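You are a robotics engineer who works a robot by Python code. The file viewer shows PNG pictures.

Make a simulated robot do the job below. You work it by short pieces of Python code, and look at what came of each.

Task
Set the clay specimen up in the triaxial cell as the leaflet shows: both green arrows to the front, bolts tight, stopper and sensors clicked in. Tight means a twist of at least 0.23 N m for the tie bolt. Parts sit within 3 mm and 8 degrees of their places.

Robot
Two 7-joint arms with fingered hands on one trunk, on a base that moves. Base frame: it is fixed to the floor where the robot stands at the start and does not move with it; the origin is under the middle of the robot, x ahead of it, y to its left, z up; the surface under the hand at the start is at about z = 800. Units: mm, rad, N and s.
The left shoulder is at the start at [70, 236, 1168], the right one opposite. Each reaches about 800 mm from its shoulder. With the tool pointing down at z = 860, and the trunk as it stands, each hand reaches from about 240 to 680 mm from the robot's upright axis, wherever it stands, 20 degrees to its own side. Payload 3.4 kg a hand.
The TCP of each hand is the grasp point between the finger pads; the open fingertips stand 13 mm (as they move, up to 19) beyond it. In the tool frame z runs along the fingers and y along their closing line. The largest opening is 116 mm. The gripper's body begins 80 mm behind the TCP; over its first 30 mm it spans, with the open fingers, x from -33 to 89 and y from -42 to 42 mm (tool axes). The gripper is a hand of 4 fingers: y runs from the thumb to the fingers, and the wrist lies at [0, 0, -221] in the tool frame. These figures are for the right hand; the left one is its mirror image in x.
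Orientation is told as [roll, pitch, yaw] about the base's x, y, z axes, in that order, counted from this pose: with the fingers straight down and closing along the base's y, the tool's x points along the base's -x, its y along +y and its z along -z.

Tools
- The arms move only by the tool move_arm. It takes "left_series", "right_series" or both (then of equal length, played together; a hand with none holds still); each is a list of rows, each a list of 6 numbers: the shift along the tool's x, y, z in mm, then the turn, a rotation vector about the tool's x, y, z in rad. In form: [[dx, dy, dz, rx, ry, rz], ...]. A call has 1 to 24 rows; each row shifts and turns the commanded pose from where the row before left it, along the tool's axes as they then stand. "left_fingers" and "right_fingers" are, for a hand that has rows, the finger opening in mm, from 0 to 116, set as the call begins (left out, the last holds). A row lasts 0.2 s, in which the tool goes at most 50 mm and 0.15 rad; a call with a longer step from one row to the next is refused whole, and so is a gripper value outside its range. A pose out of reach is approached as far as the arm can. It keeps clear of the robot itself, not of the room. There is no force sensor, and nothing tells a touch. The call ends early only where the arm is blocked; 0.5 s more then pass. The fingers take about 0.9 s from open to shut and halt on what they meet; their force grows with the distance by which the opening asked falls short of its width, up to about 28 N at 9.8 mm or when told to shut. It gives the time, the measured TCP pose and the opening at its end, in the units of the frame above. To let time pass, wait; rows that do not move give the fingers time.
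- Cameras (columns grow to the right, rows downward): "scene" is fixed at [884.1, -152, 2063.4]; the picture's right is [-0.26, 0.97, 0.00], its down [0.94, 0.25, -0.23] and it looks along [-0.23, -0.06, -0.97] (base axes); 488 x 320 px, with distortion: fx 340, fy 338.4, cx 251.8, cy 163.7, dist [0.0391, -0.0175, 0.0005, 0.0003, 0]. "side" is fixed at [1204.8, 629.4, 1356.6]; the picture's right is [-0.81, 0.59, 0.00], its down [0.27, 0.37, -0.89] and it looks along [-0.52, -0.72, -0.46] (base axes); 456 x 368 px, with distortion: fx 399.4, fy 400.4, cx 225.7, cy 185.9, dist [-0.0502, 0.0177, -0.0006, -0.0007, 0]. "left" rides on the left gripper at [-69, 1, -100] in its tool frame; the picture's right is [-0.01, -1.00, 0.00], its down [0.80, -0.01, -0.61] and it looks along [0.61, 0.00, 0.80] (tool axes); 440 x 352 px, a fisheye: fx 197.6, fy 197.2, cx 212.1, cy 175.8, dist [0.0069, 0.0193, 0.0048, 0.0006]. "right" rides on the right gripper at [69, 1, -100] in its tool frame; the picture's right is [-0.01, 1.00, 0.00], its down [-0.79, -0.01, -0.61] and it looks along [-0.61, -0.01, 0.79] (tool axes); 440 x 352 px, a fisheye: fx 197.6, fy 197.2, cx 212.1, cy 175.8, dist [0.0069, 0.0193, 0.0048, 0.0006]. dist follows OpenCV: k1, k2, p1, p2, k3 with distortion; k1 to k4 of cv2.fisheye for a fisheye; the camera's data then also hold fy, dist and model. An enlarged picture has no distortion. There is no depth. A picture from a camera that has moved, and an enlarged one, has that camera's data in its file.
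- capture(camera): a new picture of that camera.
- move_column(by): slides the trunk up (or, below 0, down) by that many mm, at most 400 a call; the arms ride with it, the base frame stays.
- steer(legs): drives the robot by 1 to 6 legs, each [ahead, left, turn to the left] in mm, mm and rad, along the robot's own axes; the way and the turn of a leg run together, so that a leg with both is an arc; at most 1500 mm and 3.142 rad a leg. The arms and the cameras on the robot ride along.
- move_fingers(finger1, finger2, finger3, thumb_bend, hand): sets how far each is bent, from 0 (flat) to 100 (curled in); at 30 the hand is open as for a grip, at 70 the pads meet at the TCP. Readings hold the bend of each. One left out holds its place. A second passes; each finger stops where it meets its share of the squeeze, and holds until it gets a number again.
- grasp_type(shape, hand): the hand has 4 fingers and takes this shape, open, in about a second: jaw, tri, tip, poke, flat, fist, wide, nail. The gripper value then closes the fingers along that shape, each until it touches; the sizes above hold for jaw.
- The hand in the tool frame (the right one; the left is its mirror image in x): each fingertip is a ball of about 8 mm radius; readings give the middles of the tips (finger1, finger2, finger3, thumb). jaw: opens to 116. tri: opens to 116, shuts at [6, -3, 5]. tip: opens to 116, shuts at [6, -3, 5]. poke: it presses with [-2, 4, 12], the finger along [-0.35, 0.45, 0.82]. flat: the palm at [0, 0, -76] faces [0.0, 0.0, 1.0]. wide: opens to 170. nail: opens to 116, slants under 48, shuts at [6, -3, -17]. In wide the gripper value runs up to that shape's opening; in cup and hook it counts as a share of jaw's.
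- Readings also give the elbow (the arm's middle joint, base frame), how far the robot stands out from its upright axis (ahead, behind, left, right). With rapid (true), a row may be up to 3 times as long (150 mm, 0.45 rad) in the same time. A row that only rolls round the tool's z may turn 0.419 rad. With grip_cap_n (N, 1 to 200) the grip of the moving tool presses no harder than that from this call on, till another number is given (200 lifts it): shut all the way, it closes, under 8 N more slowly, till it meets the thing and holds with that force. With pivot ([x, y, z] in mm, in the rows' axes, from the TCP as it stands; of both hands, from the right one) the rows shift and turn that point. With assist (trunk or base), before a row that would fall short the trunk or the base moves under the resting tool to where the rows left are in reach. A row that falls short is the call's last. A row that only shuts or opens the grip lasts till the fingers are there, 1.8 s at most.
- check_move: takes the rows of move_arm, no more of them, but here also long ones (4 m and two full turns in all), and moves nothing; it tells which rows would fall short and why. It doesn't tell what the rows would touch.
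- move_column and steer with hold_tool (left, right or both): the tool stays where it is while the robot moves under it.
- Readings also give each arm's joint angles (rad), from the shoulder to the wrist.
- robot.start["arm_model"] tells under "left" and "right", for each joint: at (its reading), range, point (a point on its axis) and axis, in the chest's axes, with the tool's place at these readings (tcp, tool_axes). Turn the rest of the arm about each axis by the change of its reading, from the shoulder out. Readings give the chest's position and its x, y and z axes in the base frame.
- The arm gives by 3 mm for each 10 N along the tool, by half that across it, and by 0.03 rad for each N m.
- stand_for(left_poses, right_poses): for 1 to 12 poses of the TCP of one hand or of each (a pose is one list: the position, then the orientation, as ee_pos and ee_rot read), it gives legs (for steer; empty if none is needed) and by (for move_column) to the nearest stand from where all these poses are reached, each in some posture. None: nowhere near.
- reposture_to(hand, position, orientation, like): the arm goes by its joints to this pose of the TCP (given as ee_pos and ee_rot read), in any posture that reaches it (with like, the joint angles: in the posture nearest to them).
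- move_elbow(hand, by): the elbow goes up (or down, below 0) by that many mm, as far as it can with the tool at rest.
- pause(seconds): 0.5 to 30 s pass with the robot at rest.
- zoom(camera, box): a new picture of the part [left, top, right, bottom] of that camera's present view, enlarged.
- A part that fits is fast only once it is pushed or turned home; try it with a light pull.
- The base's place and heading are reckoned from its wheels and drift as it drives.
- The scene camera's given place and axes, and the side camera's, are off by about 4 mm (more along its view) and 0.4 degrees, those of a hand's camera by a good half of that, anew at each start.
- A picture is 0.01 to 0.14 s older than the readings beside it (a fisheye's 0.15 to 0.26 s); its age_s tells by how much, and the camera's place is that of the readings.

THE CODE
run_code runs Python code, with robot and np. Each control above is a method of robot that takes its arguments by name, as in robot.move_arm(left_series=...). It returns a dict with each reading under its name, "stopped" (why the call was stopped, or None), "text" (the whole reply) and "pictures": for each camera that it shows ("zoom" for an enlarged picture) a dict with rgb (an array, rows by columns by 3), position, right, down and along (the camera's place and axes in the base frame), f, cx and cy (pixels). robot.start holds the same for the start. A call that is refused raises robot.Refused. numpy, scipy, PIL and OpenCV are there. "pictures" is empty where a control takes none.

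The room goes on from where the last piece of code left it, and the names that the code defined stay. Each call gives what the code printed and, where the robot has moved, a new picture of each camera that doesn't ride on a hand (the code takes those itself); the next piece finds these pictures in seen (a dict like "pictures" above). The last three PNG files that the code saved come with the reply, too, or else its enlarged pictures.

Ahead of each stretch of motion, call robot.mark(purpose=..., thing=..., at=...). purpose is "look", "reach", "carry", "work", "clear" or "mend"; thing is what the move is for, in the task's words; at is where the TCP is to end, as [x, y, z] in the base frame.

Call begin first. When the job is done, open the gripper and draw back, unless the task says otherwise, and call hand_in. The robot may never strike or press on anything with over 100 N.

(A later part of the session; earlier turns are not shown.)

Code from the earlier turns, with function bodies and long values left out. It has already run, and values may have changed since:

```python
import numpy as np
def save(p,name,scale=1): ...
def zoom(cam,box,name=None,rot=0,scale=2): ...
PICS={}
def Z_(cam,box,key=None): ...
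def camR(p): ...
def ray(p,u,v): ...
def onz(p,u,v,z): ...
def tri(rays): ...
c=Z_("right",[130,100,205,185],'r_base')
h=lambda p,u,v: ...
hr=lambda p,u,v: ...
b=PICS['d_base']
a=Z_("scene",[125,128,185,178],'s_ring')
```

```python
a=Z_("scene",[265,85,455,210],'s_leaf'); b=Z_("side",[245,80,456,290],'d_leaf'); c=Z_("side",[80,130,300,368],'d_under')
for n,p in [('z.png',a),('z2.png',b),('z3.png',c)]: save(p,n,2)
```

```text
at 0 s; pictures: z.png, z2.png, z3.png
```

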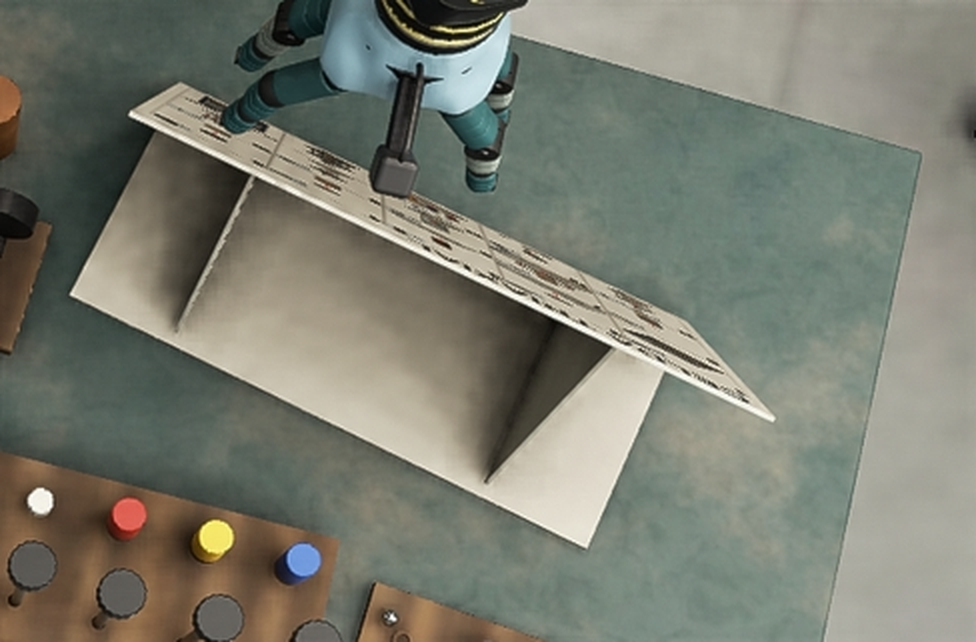

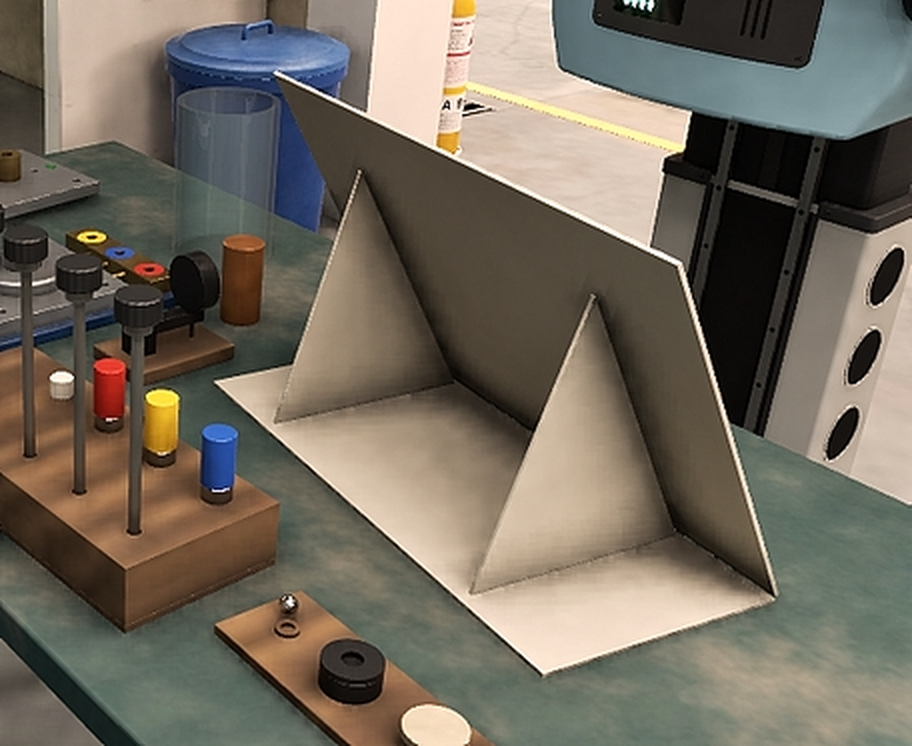

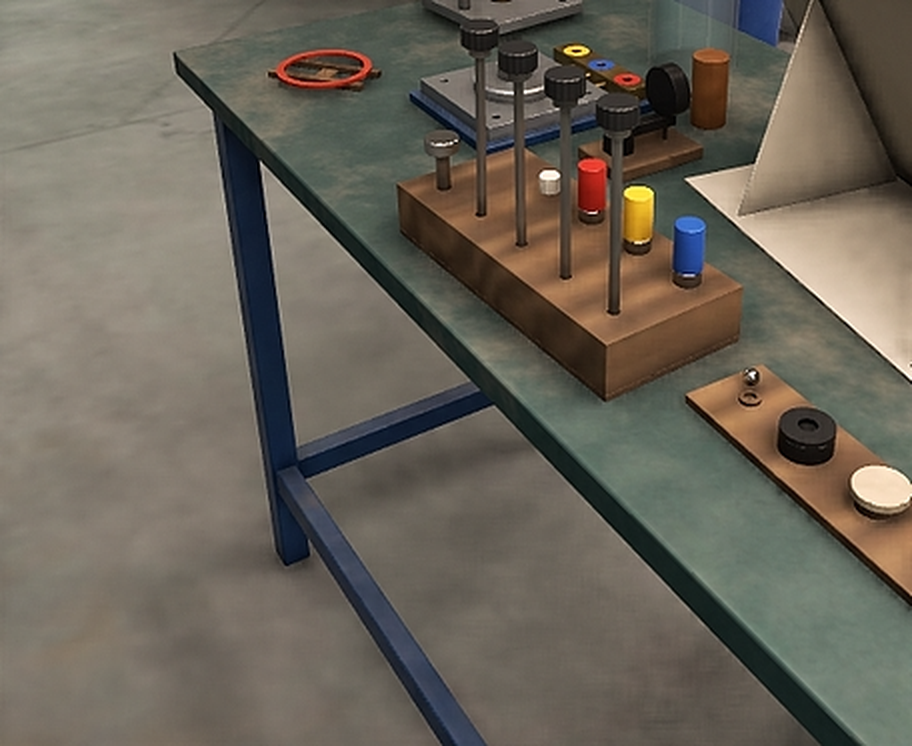

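```python
for n,pa,pb in [('leafR',(130,115),(275,73)),('leafL',(773,420),(681,263)),('footR',(70,294),(215,382)),('footL',(586,548),(543,674))]:
    print(n,tri([h(a,*pa),h(b,*pb)]))
print('near left corner',onz(a,921/2,153/2,801),onz(a,512/2,36/2,801), 'leaf bottom R',onz(a,181/2,83/2,801),'leaf bottom L',onz(b,776/2,598/2,801))
print('far right corner',onz(c,174/2,53/2,801),'far edge',onz(c,850/2,745/2,801),'leg foot',onz(c,290/2,566/2,0))
print('near right corner',onz(b,118/2,141/2,801))
z=Z_("right",[180,0,340,70]); save(z,'z.png',2)
z2=Z_("left",[140,150,280,270]); save(z2,'z2.png',2)
z3=Z_("scene",[230,0,480,130]); save(z3,'z3.png',2)
print(robot.stand_for(left_poses=[[690,325,824,0,0,0],[527,-392,865,0,0,0]]))
print(robot.stand_for(right_poses=[[728,38,1015,0,0,0],[728,38,1100,0,0,0],[527,-392,1100,0,0,0],[373,-651,850,0,0,0],[648,-596,815,0,0,0]]))
```

```text
leafR (array([ 449.54, -148.92, 1070.81]), [2.0718817415503388, 2.071881741550229])
leafL (array([ 537.93,  259.91, 1069.64]), [0.9307492251498387, 0.9307492251499867])
footR (array([ 486.61, -158.5 ,  806.98]), [2.9805120261954836, 2.980512026195438])
footL (array([577.15, 250.98, 805.13]), [2.6369419899910964, 2.636941989991132])
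near left corner [203.79 452.04 801.  ] [187.94 128.78 801.  ] leaf bottom R [ 293.19 -113.75  801.  ] leaf bottom L [385.75 289.44 801.  ]
far right corner [ 765.19 -785.24  801.  ] far edge [830.98 364.57 801.  ] leg foot [ 733.13 -717.65    0.  ]
near right corner [ 138.65 -754.29  801.  ]
{'stopped': None, 'text': 'legs: [[150.0, -150.0, 0.0], [0.0, 0.0, -0.524]]\nby: -100.0', 'legs': [[150.0, -150.0, 0.0], [0.0, 0.0, -0.524]], 'by': -100.0, 'pictures': {}}
{'stopped': None, 'text': 'legs: [[150.0, -75.0, 0.0], [0.0, 0.0, 0.524]]\nby: 0.0', 'legs': [[150.0, -75.0, 0.0], [0.0, 0.0, 0.524]], 'by': 0.0, 'pictures': {}}
at 0 s; pictures: scene, side, z.png, z2.png, z3.png
```

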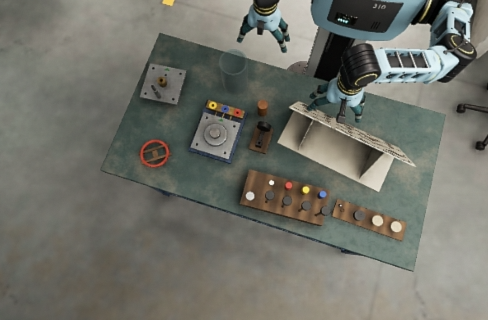

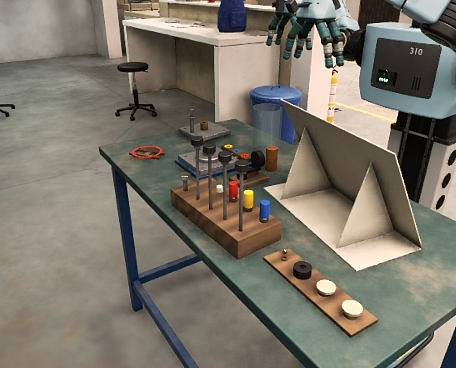

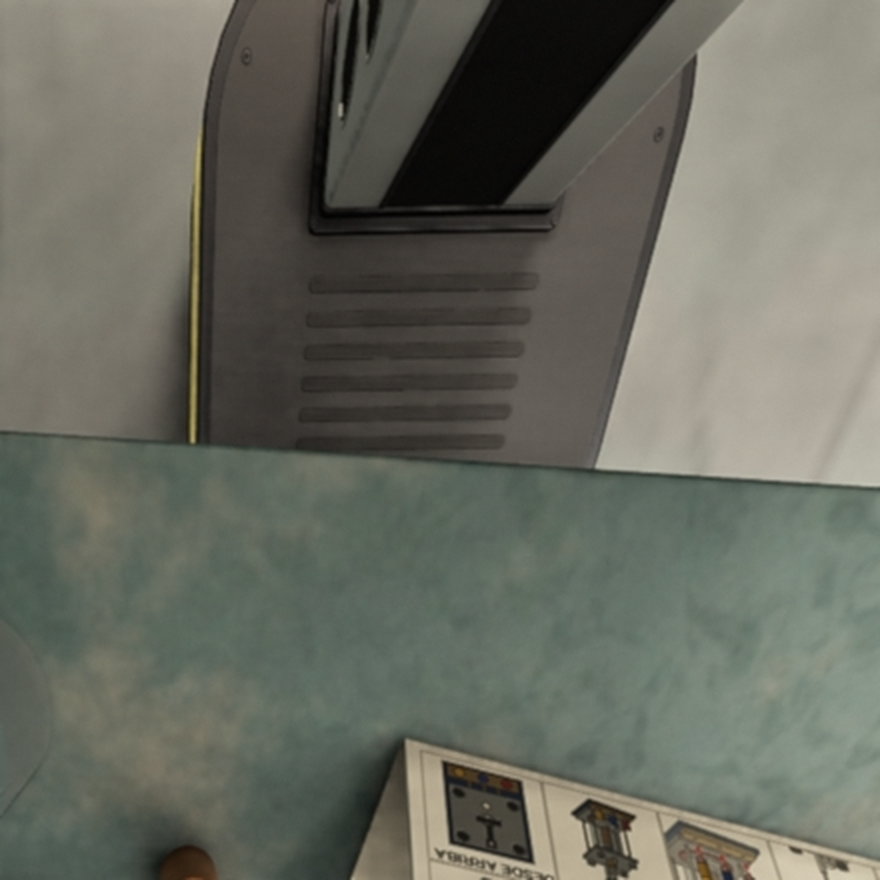

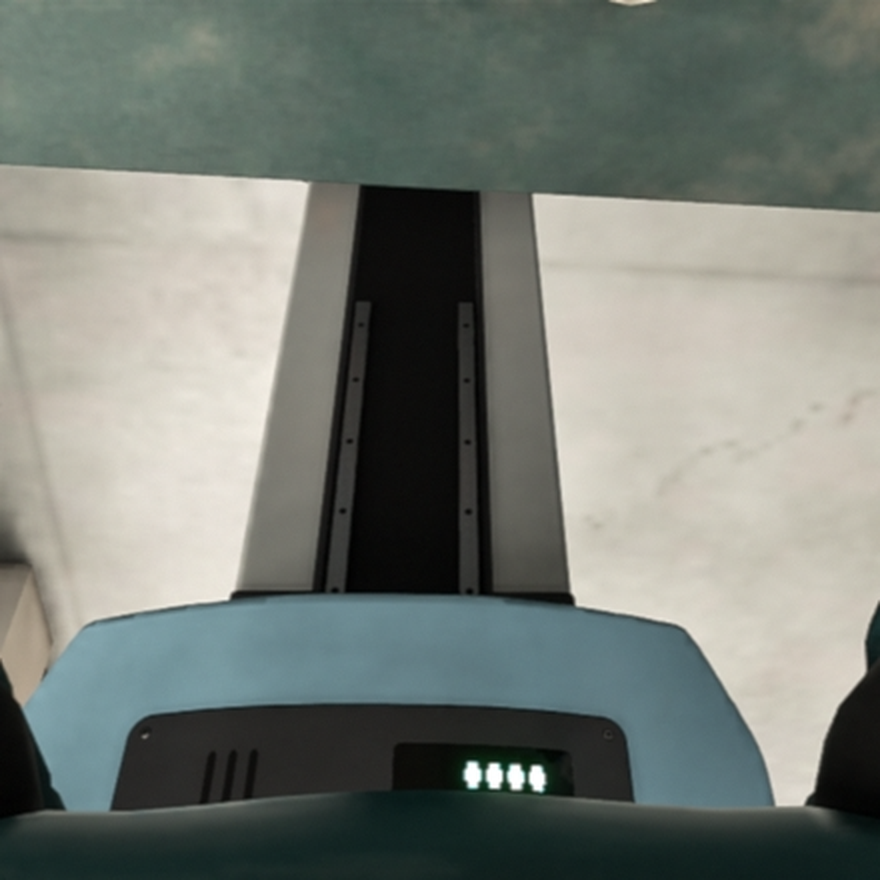

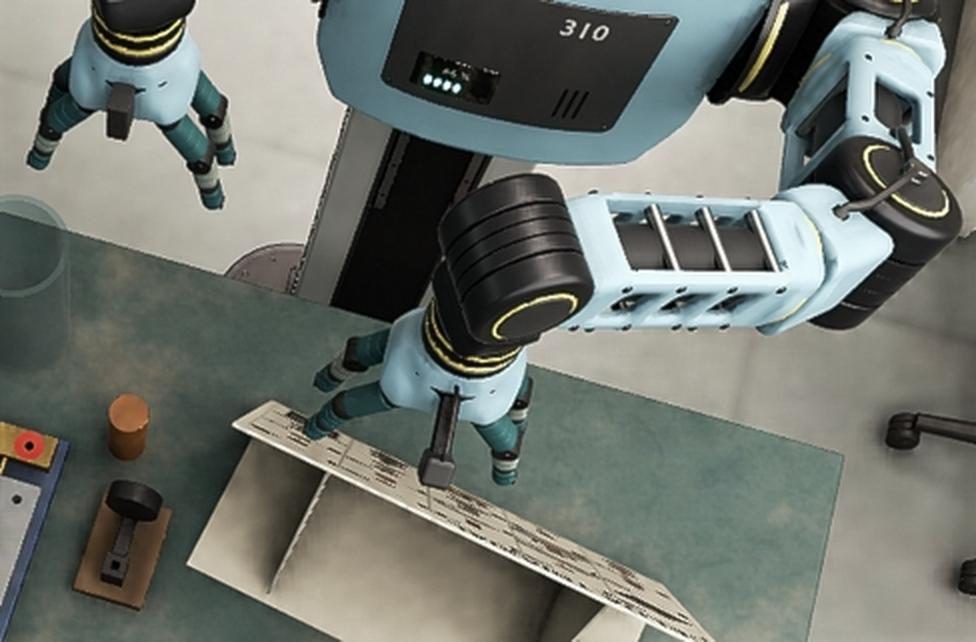

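```python
import time
lib=r'''
import numpy as np, cv2
from PIL import Image, ImageDraw
from scipy.spatial.transform import Rotation as Rot
from scipy.optimize import least_squares
from scipy import ndimage as ndi
A=lambda *x: np.array(x,float)
EZ=A(0,0,1)
R0T=np.diag([-1.,1,-1])
def unit(v): v=np.asarray(v,float); return v/np.linalg.norm(v)
def rpy2R(r): return Rot.from_euler('xyz',r).as_matrix()@R0T
def R2rpy(R): return Rot.from_matrix(R@R0T).as_euler('xyz')
def rv(v): return Rot.from_rotvec(v).as_matrix()
def Rz(a): return rv([0,0,a])
def upd(r):
    for k,v in r.items():
        if k not in('pictures','text'): ST[k]=v
    return r
def shotkey(cam):
    if cam in('scene','side'): return cam
    return (cam,STANCE[0],tuple(ST[cam+'_ee_pos']),tuple(ST[cam+'_ee_rot']))
def pose_raw(p):
    M=np.array([p['right'],p['down'],p['along']],float).T
    U,_,Vt=np.linalg.svd(M); return U@Vt,np.array(p['position'],float)
def stT(s,cal=None):
    cal=CAL if cal is None else cal
    v=cal.get(('st',s))
    if v is None:
        while s>0 and cal.get(('st',s)) is None: s-=1
        v=cal.get(('st',s),np.zeros(3))
    R=Rz(v[2]); c=A(400,-300,0)
    return R,c-R@c+A(v[0],v[1],0)
def campose(p,cal=None):
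    cal=CAL if cal is None else cal
    if 'R0' not in p: p['R0'],p['t0']=pose_raw(p)
    R,t=p['R0'],p['t0']
    v=cal.get(p['cam'])
    if v is not None: t=t+R@v[3:]; R=R@rv(v[:3])
    if p['cam'] in('left','right'):
        v=cal.get(p['shot'])
        if v is not None:
            e=A(*p['shot'][2]); Q=rv(v[:3]); t=e+Q@(t-e)+v[3:]; R=Q@R
        Q,d=stT(p['shot'][1],cal); t=Q@t+d; R=Q@R
    return R,t
def proj(p,X,cal=None,pose=None):
    R,t=pose if pose is not None else campose(p,cal)
    x=(np.asarray(X,float)-t)@R
    if p.get('model')=='fisheye':
        r=np.hypot(x[...,0],x[...,1])+1e-9; th=np.arctan2(r,x[...,2]); k=p['dist']
        td=th*(1+k[0]*th**2+k[1]*th**4+k[2]*th**6+k[3]*th**8)
        a,b=x[...,0]/r*td,x[...,1]/r*td
    else:
        a,b=x[...,0]/x[...,2],x[...,1]/x[...,2]
        if p.get('dist') is not None and len(p['dist'])==5:
            k=p['dist']; r2=a*a+b*b; s=1+k[0]*r2+k[1]*r2*r2
            a,b=a*s+2*k[2]*a*b+k[3]*(r2+2*a*a),b*s+k[2]*(r2+2*b*b)+2*k[3]*a*b
    return np.stack([p['f']*a+p['cx'],p.get('fy',p['f'])*b+p['cy']],-1)
def ray(p,u,v):
    R,t=campose(p); d=R@A((u-p['cx'])/p['f'],(v-p['cy'])/p.get('fy',p['f']),1.0)
    return t,unit(d)
def onz(p,u,v,z):
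    o,d=ray(p,u,v); return o+d*(z-o[2])/d[2]
def tag(p,cam):
    p=dict(p); p['cam']=cam; p['shot']=shotkey(cam); return p
def cap(cam):
    r=robot.capture(camera=cam); p=tag(r['pictures'][cam],cam); FULL[cam]=p; return p
def full(cam):
    if cam not in FULL or FULL[cam]['shot']!=shotkey(cam): cap(cam)
    return FULL[cam]
def Z_(cam,box,key=None):
    r=robot.zoom(camera=cam,box=[float(b) for b in box]); Z=tag(r['pictures']['zoom'],cam)
    if key: PICS[key]=Z
    return Z
def look(cam,X,half,key=None,maxz=6):
    """zoom on world point X, half width in mm"""
    F=full(cam); H,W=F['rgb'].shape[:2]; X=np.asarray(X,float)
    R,t=campose(F); uv=proj(F,X); d=np.linalg.norm(X-t)
    hh=max(F['f']*half/d,min(H,W)/2/maxz); hw=hh*(W/H if cam in('scene','side') else 1)
    u=np.clip(uv[0],hw,W-hw); v=np.clip(uv[1],hh,H-hh)
    return Z_(cam,[max(0,u-hw),max(0,v-hh),min(W,u+hw),min(H,v+hh)],key)
def basis(n):
    n=unit(n); a=A(1,0,0) if abs(n[0])<.9 else A(0,1,0); a=unit(a-n*(a@n)); return a,np.cross(n,a),n
def circ(c,r,n=EZ,a0=0,a1=360,N=60):
    a,b,n=basis(n); t=np.radians(np.linspace(a0,a1,N,endpoint=False)+(a1-a0)/N/2)[:,None]
    return np.asarray(c,float)+r*(np.cos(t)*a+np.sin(t)*b), -np.sin(t)*a+np.cos(t)*b
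def arc(p,c,r,n=EZ,mid=0,half=80,N=30):
    """arc centred on the side facing the camera (mid=0) or away (180)"""
    a,b,n=basis(n); v=campose(p)[1]-np.asarray(c,float); m=np.degrees(np.arctan2(v@b,v@a))+mid
    return circ(c,r,n,m-half,m+half,N)
def seg(P,Q,N=20,m=0.08):
    P=np.asarray(P,float);Q=np.asarray(Q,float); s=np.linspace(m,1-m,N)[:,None]
    return P+s*(Q-P),np.tile(unit(Q-P),(N,1))
def sil(p,P,Q,r,N=15,sides=(1,-1),m=0.05):
    P=np.asarray(P,float);Q=np.asarray(Q,float); n=unit(Q-P); v=campose(p)[1]-P; v=v-n*(v@n); d=np.linalg.norm(v); v/=d; w=np.cross(n,v)
    c=min(r/d,.99); s=np.sqrt(1-c*c)
    return cat(*[seg(P+r*(c*v+k*s*w),Q+r*(c*v+k*s*w),N,m) for k in sides])
def sph(p,c,r,N=40):
    c=np.asarray(c,float); v=campose(p)[1]-c; d=np.linalg.norm(v)
    return circ(c+v/d*r*r/d,r*np.sqrt(1-r*r/d/d),v,N=N)
def cat(*l): return np.vstack([a for a,b in l]),np.vstack([b for a,b in l])
def prep(p):
    if 'g' not in p:
        im=np.sqrt(p['rgb'].astype(np.float32)/255+.01)*255
        im=cv2.GaussianBlur(im,(0,0),1.0)
        p['g']=(cv2.Sobel(im,cv2.CV_32F,1,0,ksize=3)/8,cv2.Sobel(im,cv2.CV_32F,0,1,ksize=3)/8)
    return p['g']
def gsample(p,q,nrm):
    gx,gy=prep(p); sh=q.shape[:-1]; q=q.reshape(-1,2); nn=np.broadcast_to(nrm,sh+(2,)).reshape(-1,2)
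    out=np.zeros(len(q))
    for c in range(3):
        x=ndi.map_coordinates(gx[...,c],[q[:,1],q[:,0]],order=1,cval=0); y=ndi.map_coordinates(gy[...,c],[q[:,1],q[:,0]],order=1,cval=0)
        out+=np.maximum(np.abs(x*nn[:,0]+y*nn[:,1])-0.5*np.abs(-x*nn[:,1]+y*nn[:,0]),0)**2
    return np.sqrt(out/3).reshape(sh)
def pn(p,m):
    pose=campose(p); uv=proj(p,m[0],pose=pose); t=proj(p,m[0]+.05*m[1],pose=pose)-uv; t/=np.linalg.norm(t,axis=1)[:,None]+1e-12
    return uv,np.stack([-t[:,1],t[:,0]],1)
def coarse(p,m,rng,step=1.5,capv=10):
    uv,n=pn(p,m); s=np.arange(-rng,rng+.1,step); S=np.stack(np.meshgrid(s,s),-1).reshape(-1,2)
    g=gsample(p,uv[None]+S[:,None],n[None]); sc=np.tanh(g/capv).mean(1)
    i=np.argmax(sc*(1-.15*(S**2).sum(1)/rng**2)); return S[i],sc[i]
def edges(p,m,rng,thr=1.5,shift=(0,0)):
    uv,n=pn(p,m); uv=uv+np.asarray(shift); s=np.arange(-rng-.5,rng+.51,.5)
    g=gsample(p,uv[:,None]+s[None,:,None]*n[:,None],n[:,None])
    g=ndi.gaussian_filter1d(g,1.0,axis=1,mode='nearest')
    pk=(g[:,1:-1]>=g[:,:-2])&(g[:,1:-1]>g[:,2:])
    sc=np.where(pk,np.sqrt(g[:,1:-1])*np.exp(-.5*(s[1:-1]/rng)**2),0); i=sc.argmax(1)+1; k=np.arange(len(i))
    a,b,c=g[k,i-1],g[k,i],g[k,i+1]; o=s[i]+.5*np.clip(.5*(a-c)/(a-2*b+c-1e-9),-1,1)
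    H,W=p['rgb'].shape[:2]; q=uv+o[:,None]*n
    ok=(sc.max(1)>0)&(b>thr)&(q[:,0]>2)&(q[:,1]>2)&(q[:,0]<W-3)&(q[:,1]<H-3)
    return q,n,ok
def fit(model,x0,pics,rngs=(6,3,2),sig=None,co=0,thr=1.5):
    """model(x,p)->(points,tangents). sig: prior sigmas about x0."""
    x=np.array(x0,float); x0=x.copy(); sig=np.full(len(x),50.) if sig is None else np.array(sig,float)
    for it,rng in enumerate(rngs):
        E=[]
        for p in pics:
            m=model(x,p); sh=coarse(p,m,co)[0] if (co and it==0) else (0,0)
            E.append(edges(p,m,rng,thr,sh))
        def res(x):
            out=[]
            for p,(q,n,ok) in zip(pics,E):
                uv=proj(p,model(x,p)[0]); out.append((((uv-q)*n).sum(1))[ok]*p.get('w',1))
            return np.concatenate(out+[(x-x0)/sig])
        if co and it==0: x=least_squares(res,x,loss='soft_l1',f_scale=1.,x_scale=np.minimum(sig,1)).x
        o=least_squares(res,x,loss='cauchy',f_scale=max(.5,rng/5),x_scale=np.minimum(sig,1)); x=o.x
    r=res(x)[:-len(x)]; N=sum(len(e[2]) for e in E)
    info=dict(inl=round(float((np.abs(r)<1).sum()/N),2),med=round(float(np.median(np.abs(r))),2) if len(r) else 9,sd=np.sqrt(np.diag(np.linalg.pinv(o.jac.T@o.jac)))*.7)
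    for p,e in zip(pics,E): p['E']=e; p['M']=model(x,p)
    return x,info
def draw(p,ms=None,scale=2,rot=0,pts=None):
    im=Image.fromarray(p['rgb']); im=im.resize((int(im.width*scale),int(im.height*scale)),Image.BICUBIC); d=ImageDraw.Draw(im)
    if ms is None: ms=[p['M']] if 'M' in p else []
    cols=[(255,0,255),(0,255,255),(255,255,0),(0,255,0)]
    for j,m in enumerate(ms):
        for u,v in (proj(p,m[0])+.5)*scale-.5: d.ellipse([u-1,v-1,u+1,v+1],fill=cols[j%4])
    if pts is not None:
        for u,v in (proj(p,np.array(pts,float).reshape(-1,3))+.5)*scale-.5: d.line([u-6,v,u+6,v],fill=(0,255,0)); d.line([u,v-6,u,v+6],fill=(0,255,0))
    return im.rotate(rot) if rot else im
def sheet(ims,name,cols=None):
    cols=cols or len(ims); w=max(i.width for i in ims); h=max(i.height for i in ims); rows=-(-len(ims)//cols)
    S=Image.new('RGB',(w*cols,h*rows))
    for k,i in enumerate(ims): S.paste(i,(k%cols*w,k//cols*h))
    S.save(name)
def crop(p,X,r,size=160):
    uv=proj(p,X); k=np.abs(proj(p,circ(X,r)[0])-uv).max()*1.5+4; s=size/2/k
    im=draw(p,scale=s); u,v=(uv+.5)*s
    return im.crop((int(u-size/2),int(v-size/2),int(u+size/2),int(v+size/2)))
def observe(cam,names,half=None,tol=7,minq=.55,name='obs.png',keep=True):
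    """measure landmark circles in one camera"""
    ims=[];p=None;out={}
    for n in names:
        X,r=LM[n],LR[n]; F=full(cam); R,t=campose(F)
        if (X-t)@R[:,2]<.3*np.linalg.norm(X-t): continue
        uv=proj(F,X)
        if not(0<uv[0]<F['rgb'].shape[1] and 0<uv[1]<F['rgb'].shape[0]): continue
        def inside(p):
            q=proj(p,circ(X,r+tol)[0]); H,W=p['rgb'].shape[:2]; return q.min()>3 and q[:,0].max()<W-3 and q[:,1].max()<H-3
        if p is None or not inside(p): p=look(cam,X,half or (r+tol)*1.3)
        a,b,_=basis(X-t); k=p['f']/((X-t)@R[:,2])
        x,inf=fit(lambda x,p:circ(X+x[0]*a+x[1]*b,x[2]),[0,0,r],[p],rngs=(3,2.5,2),sig=[30,30,.5],co=max(3,tol*k))
        Y=X+x[0]*a+x[1]*b; good=inf['inl']>=minq
        im=crop(p,Y,r); ImageDraw.Draw(im).text((2,2),f"{n} {inf['inl']} r{x[2]:.2f}",fill=(0,255,0) if good else (255,60,60)); ims.append(im)
        if good:
            q={k_:p[k_] for k_ in('cam','shot','f','cx','cy','R0','t0')}; out[n]=(q,proj(p,Y),x[2],x[:2])
            if keep: OBS[(p['shot'],n)]=(q,proj(p,Y))
    if ims and name: sheet(ims,name,min(6,len(ims)))
    return out
'''
open('lib1.py','w').write(lib); exec(lib)
ST={};CAL={};FULL={};STANCE=[0];OBS={};LM={};LR={}
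upd(robot.start)
for n,X,r in [('py',(413,-435,833),14),('pb',(415.2,-385.5,833),14),('pr',(417.3,-336,833),14),('hFR',(580,-450.5,832),4.7),('hFL',(585.2,-339,832),4.7),('hNR',(468.5,-445,832),4.7),('hNL',(473.5,-333.5,832),4.7),('ped',(527,-392,862),19),
 ('spec',(380,-246,881),19),('bush',(373.5,-651.4,858),15),('vent',(335,-653,829),4.7),('tNL',(314.5,-598.5,829),5),('tFR',(431.7,-705,829),5),('tNR',(320,-710,829),5),('tFL',(426,-593,829),5),
 ('cap',(685.2,192.8,830.6),19),('st1',(685.9,258.7,824.6),19),('st2',(690.5,325.5,824),19),('pist',(728.6,-201.8,903.5),15),('stop',(658.6,-142,871),9),('red',(658,-82.5,905),11),('yel',(658,-22,905),11),('blu',(658,37.5,905),11),
 ('b1',(726.4,-138.4,1022),14),('b2',(728.9,-82.6,1022),14),('b3',(728.8,-23,1022),14),('b4',(728.9,36.9,1022),14),('seat',(684,126,812),8)]:
    LM[n]=A(*X);LR[n]=r
t=time.time()
o=observe('scene',list(LM),name='z.png'); print(time.time()-t)
o=observe('side',list(LM),name='z2.png')
o=observe('right',['py','pb','pr','hFR','hFL','hNR','hNL','ped','spec','bush','vent','tNL','tFR','tNR','tFL','pist','stop','red'],name='z3.png')
```

```text
10.29756784439087
at 0 s; pictures: z.png, z2.png, z3.png
```

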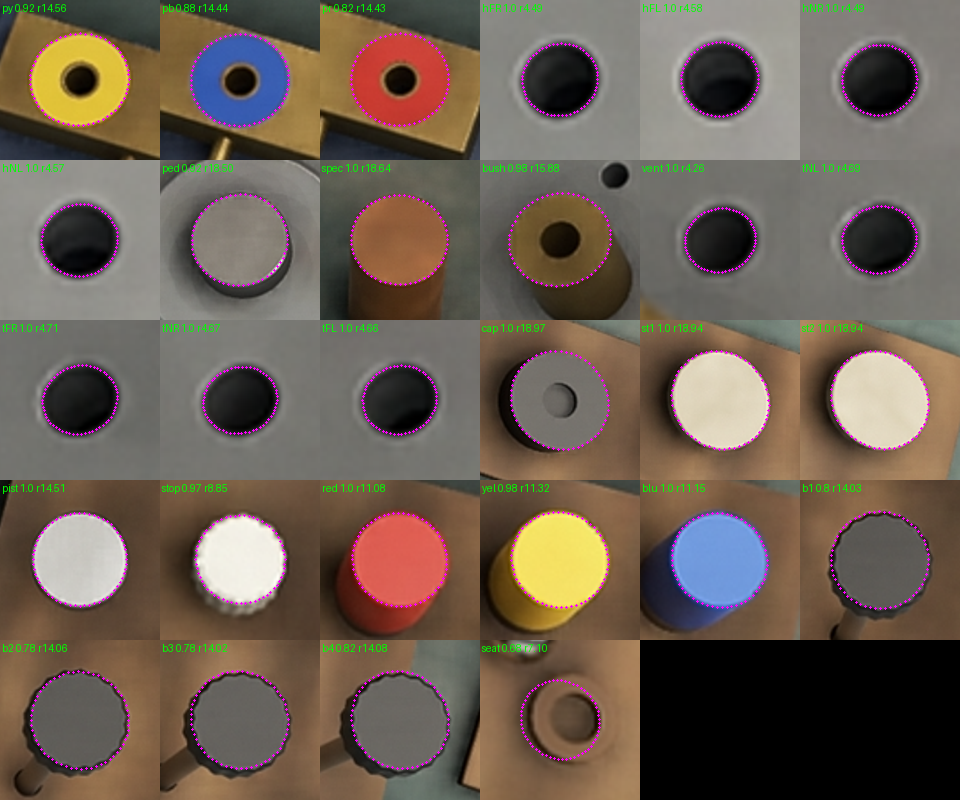

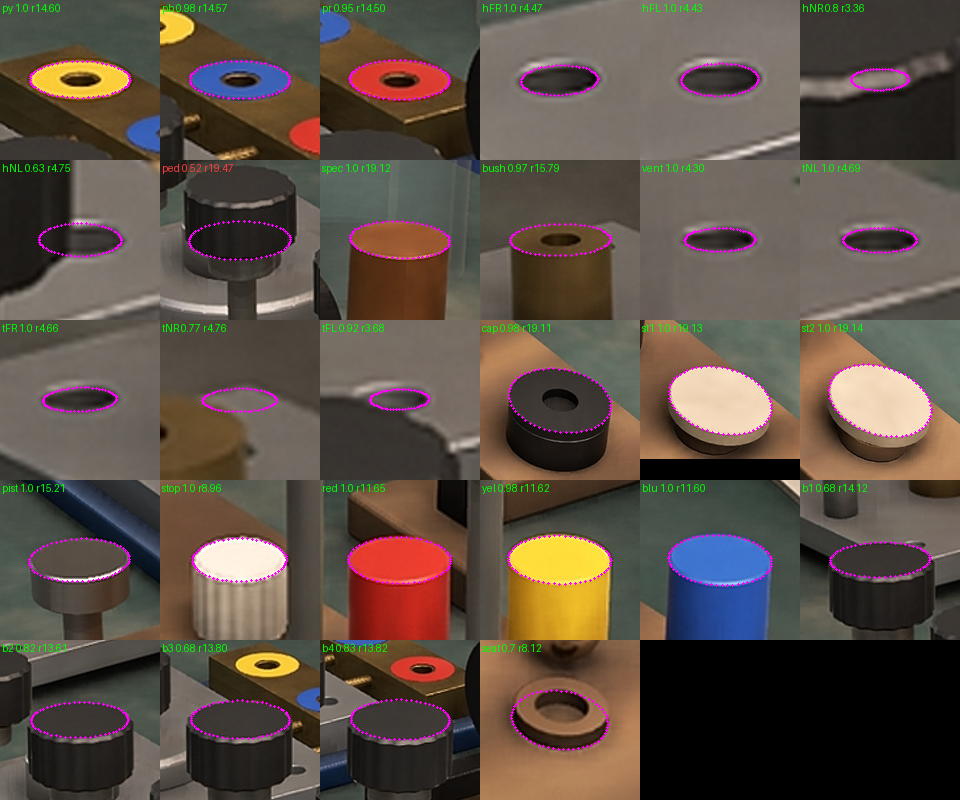

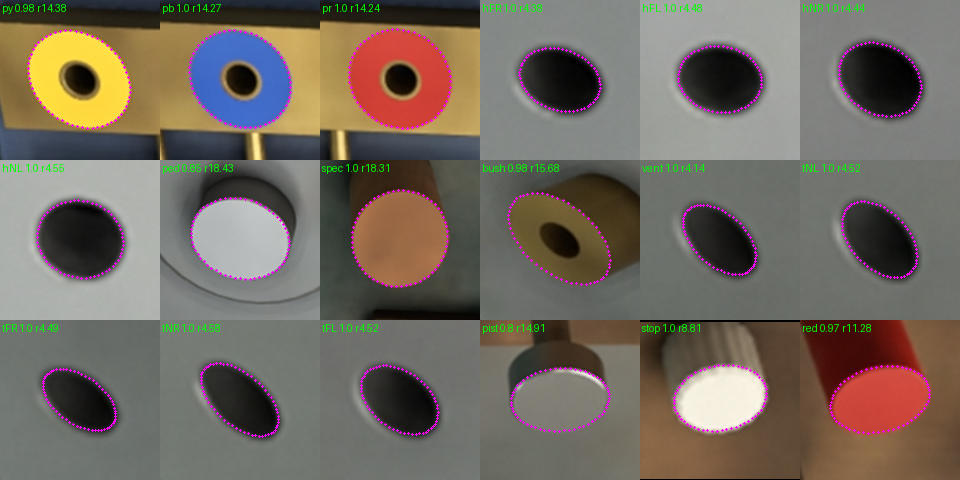

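```python
for k in [('side',n) for n in('hNR','hNL','tNR','tFL','seat','ped')]+[('scene','seat')]: OBS.pop(k,None)
LM.pop('seat')
o=observe('left',['py','pb','pr','hFR','hFL','hNR','hNL','ped','bush','vent','tNL','tFR','tNR','tFL','st1','st2','cap'],name='z.png')
lib=r'''
from scipy.sparse import lil_matrix
LEVEL=[['hFR','hFL','hNR','hNL'],['py','pb','pr'],['tNL','tFR','tNR','tFL','vent'],['st1','st2'],['red','yel','blu'],['b1','b2','b3','b4']]
LSIG={}
SHOT_SIG=[.0012]*3+[.35]*3
EXTRA=[]
def BA(verbose=True):
    obs=[(k[1],q,uv) for k,(q,uv) in OBS.items() if k[1] in LM]
    names=sorted({o[0] for o in obs}); blocks=[]
    for c in('scene','side'): blocks.append((c,A(.006,.006,.006,3.5,3.5,6)))
    for c in('left','right'): blocks.append((c,A(.0035,.0035,.0035,2,2,3)))
    for s in sorted({o[1]['shot'] for o in obs if o[1]['cam'] in('left','right')}): blocks.append((s,A(*SHOT_SIG)))
    for s in sorted({o[1]['shot'][1] for o in obs if o[1]['cam'] in('left','right')}): blocks.append((('st',s),A(1e-2,1e-2,1e-5) if s==0 else A(10,10,.02)))
    x0=[];sg=[];idx={};i=0
    for k,s in blocks:
        idx[k]=slice(i,i+len(s)); i+=len(s); x0.append(CAL.get(k,np.zeros(len(s)))); sg.append(s)
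    nc=i; sg=np.concatenate(sg); x0=np.concatenate(x0+[LM[n] for n in names]); li={n:j for j,n in enumerate(names)}; L0=x0[nc:].copy()
    groups={}
    for n,q,uv in obs: groups.setdefault(q['shot'],[]).append((n,q,uv))
    G=[]
    for s,l in groups.items():
        G.append((l[0][1],np.array([li[n] for n,_,_ in l]),np.array([unit([(uv[0]-q['cx'])/q['f'],(uv[1]-q['cy'])/q['f'],1]) for _,q,uv in l]),np.array([LSIG.get(n,1.) for n,_,_ in l]),[n for n,_,_ in l]))
    def parts(x):
        cal={k:x[s] for k,s in idx.items()}; X=x[nc:].reshape(-1,3); out=[]
        for q,j,d,w,_ in G:
            R,t=campose(q,cal); v=(X[j]-t)@R; D=np.linalg.norm(v,axis=1)[:,None]
            out.append(((v-d*D),(0.06+D*1.3e-4)*w[:,None]))
        return cal,X,out
    def res(x):
        cal,X,out=parts(x); r=[(e/s).ravel() for e,s in out]; r=np.concatenate(r); r=np.sign(r)*np.sqrt(8*(np.sqrt(1+(r/2)**2)-1))
        ex=[]
        for g in LEVEL:
            z=np.array([X[li[n],2] for n in g if n in li])
            if len(z)>1: ex.append((z-z.mean())/(.15*LSIG.get(g[0],1.)))
        for fn in EXTRA: ex.append(fn(cal,{n:X[j] for n,j in li.items()}))
        return np.concatenate([r,x[:nc]/sg,(x[nc:]-L0)/30]+ex)
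    o=least_squares(res,x0,x_scale=np.concatenate([np.minimum(sg,1),np.ones(len(L0))]),method='lm')
    cal,X,out=parts(o.x); CAL.update({k:v.copy() for k,v in cal.items()})
    for n,j in li.items(): LM[n]=X[j].copy()
    sd=np.sqrt(np.diag(np.linalg.inv(o.jac.T@o.jac)))
    if verbose:
        for k,s in idx.items():
            v=o.x[s].copy(); u=sd[s].copy()
            if len(v)==6: v[:3]*=1e3; u[:3]*=1e3
            else: v[2]*=1e3;u[2]*=1e3
            if verbose>1 or isinstance(k,str) or k[0]=='st' or k in(shotkey('left'),shotkey('right')): print(k if isinstance(k,str) else k[:3],v,'+-',u)
        for (q,j,d,w,ns),(e,s) in zip(G,out):
            m=np.linalg.norm(e,axis=1); bad=[(n,round(float(a),2)) for n,a,b in zip(ns,m,s[:,0]) if a>3*b]
            if verbose>1 or bad: print(q['shot'] if isinstance(q['shot'],str) else q['shot'][:3],'rms %.2f'%np.sqrt((m**2).mean()),bad)
'''
open('lib2.py','w').write(lib); exec(lib)
for n in('b1','b2','b3','b4','ped','pist'): LSIG[n]=2.5
BA(2)
for n in LM: print(n,LM[n])
```

```text
scene [-4.14 -2.06  2.77  0.36  0.19  1.44] +- [1.72 1.53 1.8  2.01 2.12 3.41]
side [-2.17  1.62  2.67  0.23  3.44  3.81] +- [1.2  1.7  1.53 2.15 2.08 3.65]
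left [ 4.82  1.49 -0.15  0.72  1.33 -0.88] +- [1.88 1.74 1.88 1.34 1.42 1.62]
right [ 2.73  2.85  1.97  0.44  1.13 -0.96] +- [1.87 1.81 1.89 1.5  1.6  1.74]
('left', 0, (473.5, -26.6, 1192.7)) [-0.09 -0.62  0.1  -0.02 -0.02  0.03] +- [1.14 1.15 1.15 0.35 0.35 0.35]
('right', 0, (310.7, -268.8, 1185.5)) [0.39 0.37 0.01 0.02 0.01 0.03] +- [1.15 1.15 1.15 0.35 0.35 0.35]
('st', 0) [-0. -0.  0.] +- [0.01 0.01 0.01]
scene rms 0.17 []
side rms 0.12 []
('right', 0, (310.7, -268.8, 1185.5)) rms 0.13 []
('left', 0, (473.5, -26.6, 1192.7)) rms 0.18 []
py [ 413.56 -435.21  826.68]
pb [ 416.27 -385.24  826.65]
pr [ 418.95 -335.17  826.69]
hFR [ 581.24 -450.39  826.25]
hFL [ 587.47 -338.2   826.29]
hNR [ 469.21 -444.13  826.32]
hNL [ 475.3  -332.15  826.33]
ped [ 528.42 -391.37  856.79]
spec [ 381.03 -245.27  874.  ]
bush [ 372.16 -653.13  848.17]
vent [ 334.09 -654.65  819.91]
tNL [ 313.69 -599.35  819.89]
tFR [ 430.54 -706.77  819.94]
tNR [ 318.45 -711.47  819.91]
tFL [ 425.78 -594.62  819.92]
cap [688.65 193.87 825.81]
st1 [690.06 259.51 820.67]
st2 [694.9  326.32 820.65]
pist [ 729.9  -201.76  896.47]
stop [ 660.08 -141.53  864.07]
red [660.27 -81.29 898.65]
yel [660.58 -21.29 898.63]
blu [660.84  38.79 898.64]
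b1 [ 727.49 -138.54 1016.67]
b2 [ 730.5   -81.24 1016.84]
b3 [ 730.11  -21.95 1016.68]
b4 [ 730.44   38.23 1016.69]
at 0 s; pictures: z.png
```

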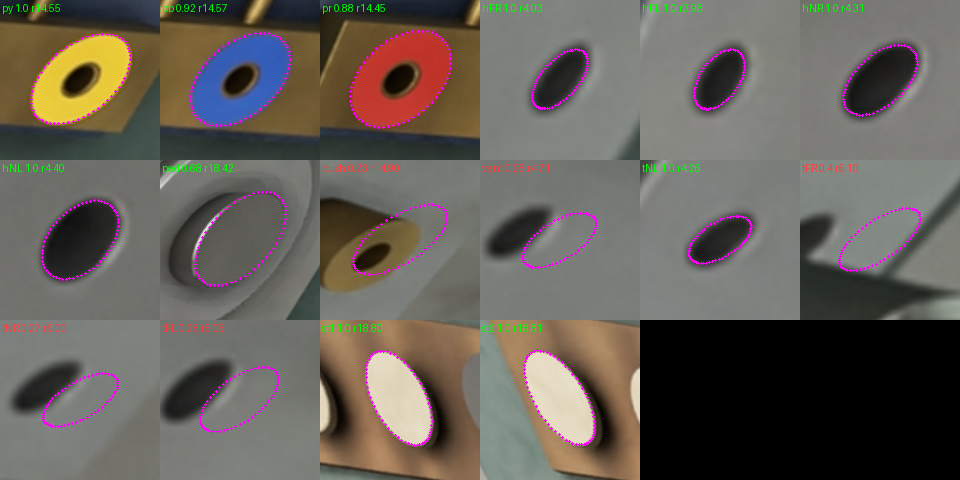

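```python
for n,r in [('py',14.5),('pb',14.5),('pr',14.5),('hFR',4.5),('hFL',4.5),('hNR',4.5),('hNL',4.5),('ped',18.6),('bush',16),('vent',4.3),('tNL',4.7),('tFR',4.7),('tNR',4.7),('tFL',4.7),('red',11.4),('yel',11.4),('blu',11.4)]: LR[n]=r
ims=[]
# stone thickness, its stand
for n in('st1','st2'):
    c=LM[n]; p=look('side',c,35)
    x,i=fit(lambda x,p:cat(circ(c,x[0]),arc(p,c-EZ*x[1],x[0],half=70),arc(p,c-EZ*x[2],x[3],half=50)),[19,6,16,13],[p],rngs=(5,3,2)); print(n,x,i)
ims.append(draw(p,scale=1))
c=LM['cap']; p=look('side',c,35); p2=look('scene',c,35)
x,i=fit(lambda x,p:cat(circ(c,x[0]),arc(p,c-EZ*x[1],x[0],half=70),circ(c,x[2]),*([arc(p,c-EZ*x[3],x[2],mid=180,half=40)] if p['cam']=='side' else [])),[19,21,6.3,4],[p,p2],rngs=(5,3,2)); print('cap',x,i); ims.append(draw(p,scale=1))
b0=A(669.5,121,812); ps=[look('side',b0,20),look('scene',b0,20)]
x,i=fit(lambda x,p:sph(p,x[:3],x[3]),[*b0,6],ps,co=8); print('ball',x,i); BALL=x; ims+= [draw(p,scale=1) for p in ps]
c=LM['spec']; ps=[look(k,c-EZ*38,55) for k in('side','right','left','scene')]
x,i=fit(lambda x,p:cat(circ(A(x[0],x[1],x[2]),x[4]),sil(p,A(x[0],x[1],x[2]),A(x[0],x[1],x[3]),x[4]),arc(p,A(x[0],x[1],x[3]),x[4],half=70)),[*c,797,19],[ps[0],ps[1],ps[3]]); print('spec',x,i); SPEC=x; ims+=[draw(p,scale=1) for p in ps[:2]]
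sheet(ims,'z.png',3)
C=np.mean([LM[n] for n in('hFR','hFL','hNR','hNL')],0); print('centre',C)
ps=[look(k,C+EZ*12,70) for k in('side','right','scene','left')]
P3=lambda z:A(C[0],C[1],z)
x,i=fit(lambda x,p:cat(arc(p,P3(C[2]),x[0],half=70),arc(p,P3(x[1]),x[2],mid=180,half=80),arc(p,P3(x[1]),x[3],half=70),arc(p,P3(x[4]),x[5],mid=180)),[45,837,44,19,857,18.5],ps); print('boss',x,i)
sheet([draw(p,scale=1.5) for p in ps],'z2.png',2)
c=A(649,-598,809); ps=[look(k,c,75) for k in('side','scene','left')]
x,i=fit(lambda x,p:cat(arc(p,x[:3],x[3],mid=180,half=100),arc(p,x[:3],x[4],half=70),arc(p,x[:3]-EZ*x[5],x[3],half=70),arc(p,x[:3]-EZ*x[5],x[4],mid=180,half=60)),[*c,54,45,5],ps[:2],co=10); print('ring',x,i); RING=x
sheet([draw(p,scale=2) for p in ps[:2]],'z3.png',2)
```

```text
st1 [18.98  5.28 11.97 18.48] {'inl': 0.91, 'med': 0.17, 'sd': array([0.05, 0.08, 1.23, 1.22])}
st2 [18.97  5.22 17.73 13.45] {'inl': 0.93, 'med': 0.18, 'sd': array([0.04, 0.1 , 0.68, 0.66])}
cap [18.98 18.63  6.77  4.05] {'inl': 0.99, 'med': 0.14, 'sd': array([0.04, 0.08, 0.04, 0.07])}
ball [668.93 119.92 812.71   5.81] {'inl': 0.62, 'med': 0.29, 'sd': array([0.14, 0.13, 0.22, 0.09])}
spec [ 381.   -245.32  874.    798.25   18.72] {'inl': 0.96, 'med': 0.3, 'sd': array([0.04, 0.04, 0.11, 0.1 , 0.03])}
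centre [ 528.31 -391.21  826.3 ]
boss [ 44.61 839.8   41.97  18.85 857.13  18.  ] {'inl': 0.79, 'med': 0.32, 'sd': array([0.06, 0.15, 0.11, 0.09, 0.23, 0.14])}
ring [ 651.72 -599.53  810.61   53.18   45.87    4.52] {'inl': 0.99, 'med': 0.17, 'sd': array([0.08, 0.1 , 0.11, 0.1 , 0.09, 0.14])}
at 0 s; pictures: z.png, z2.png, z3.png
```

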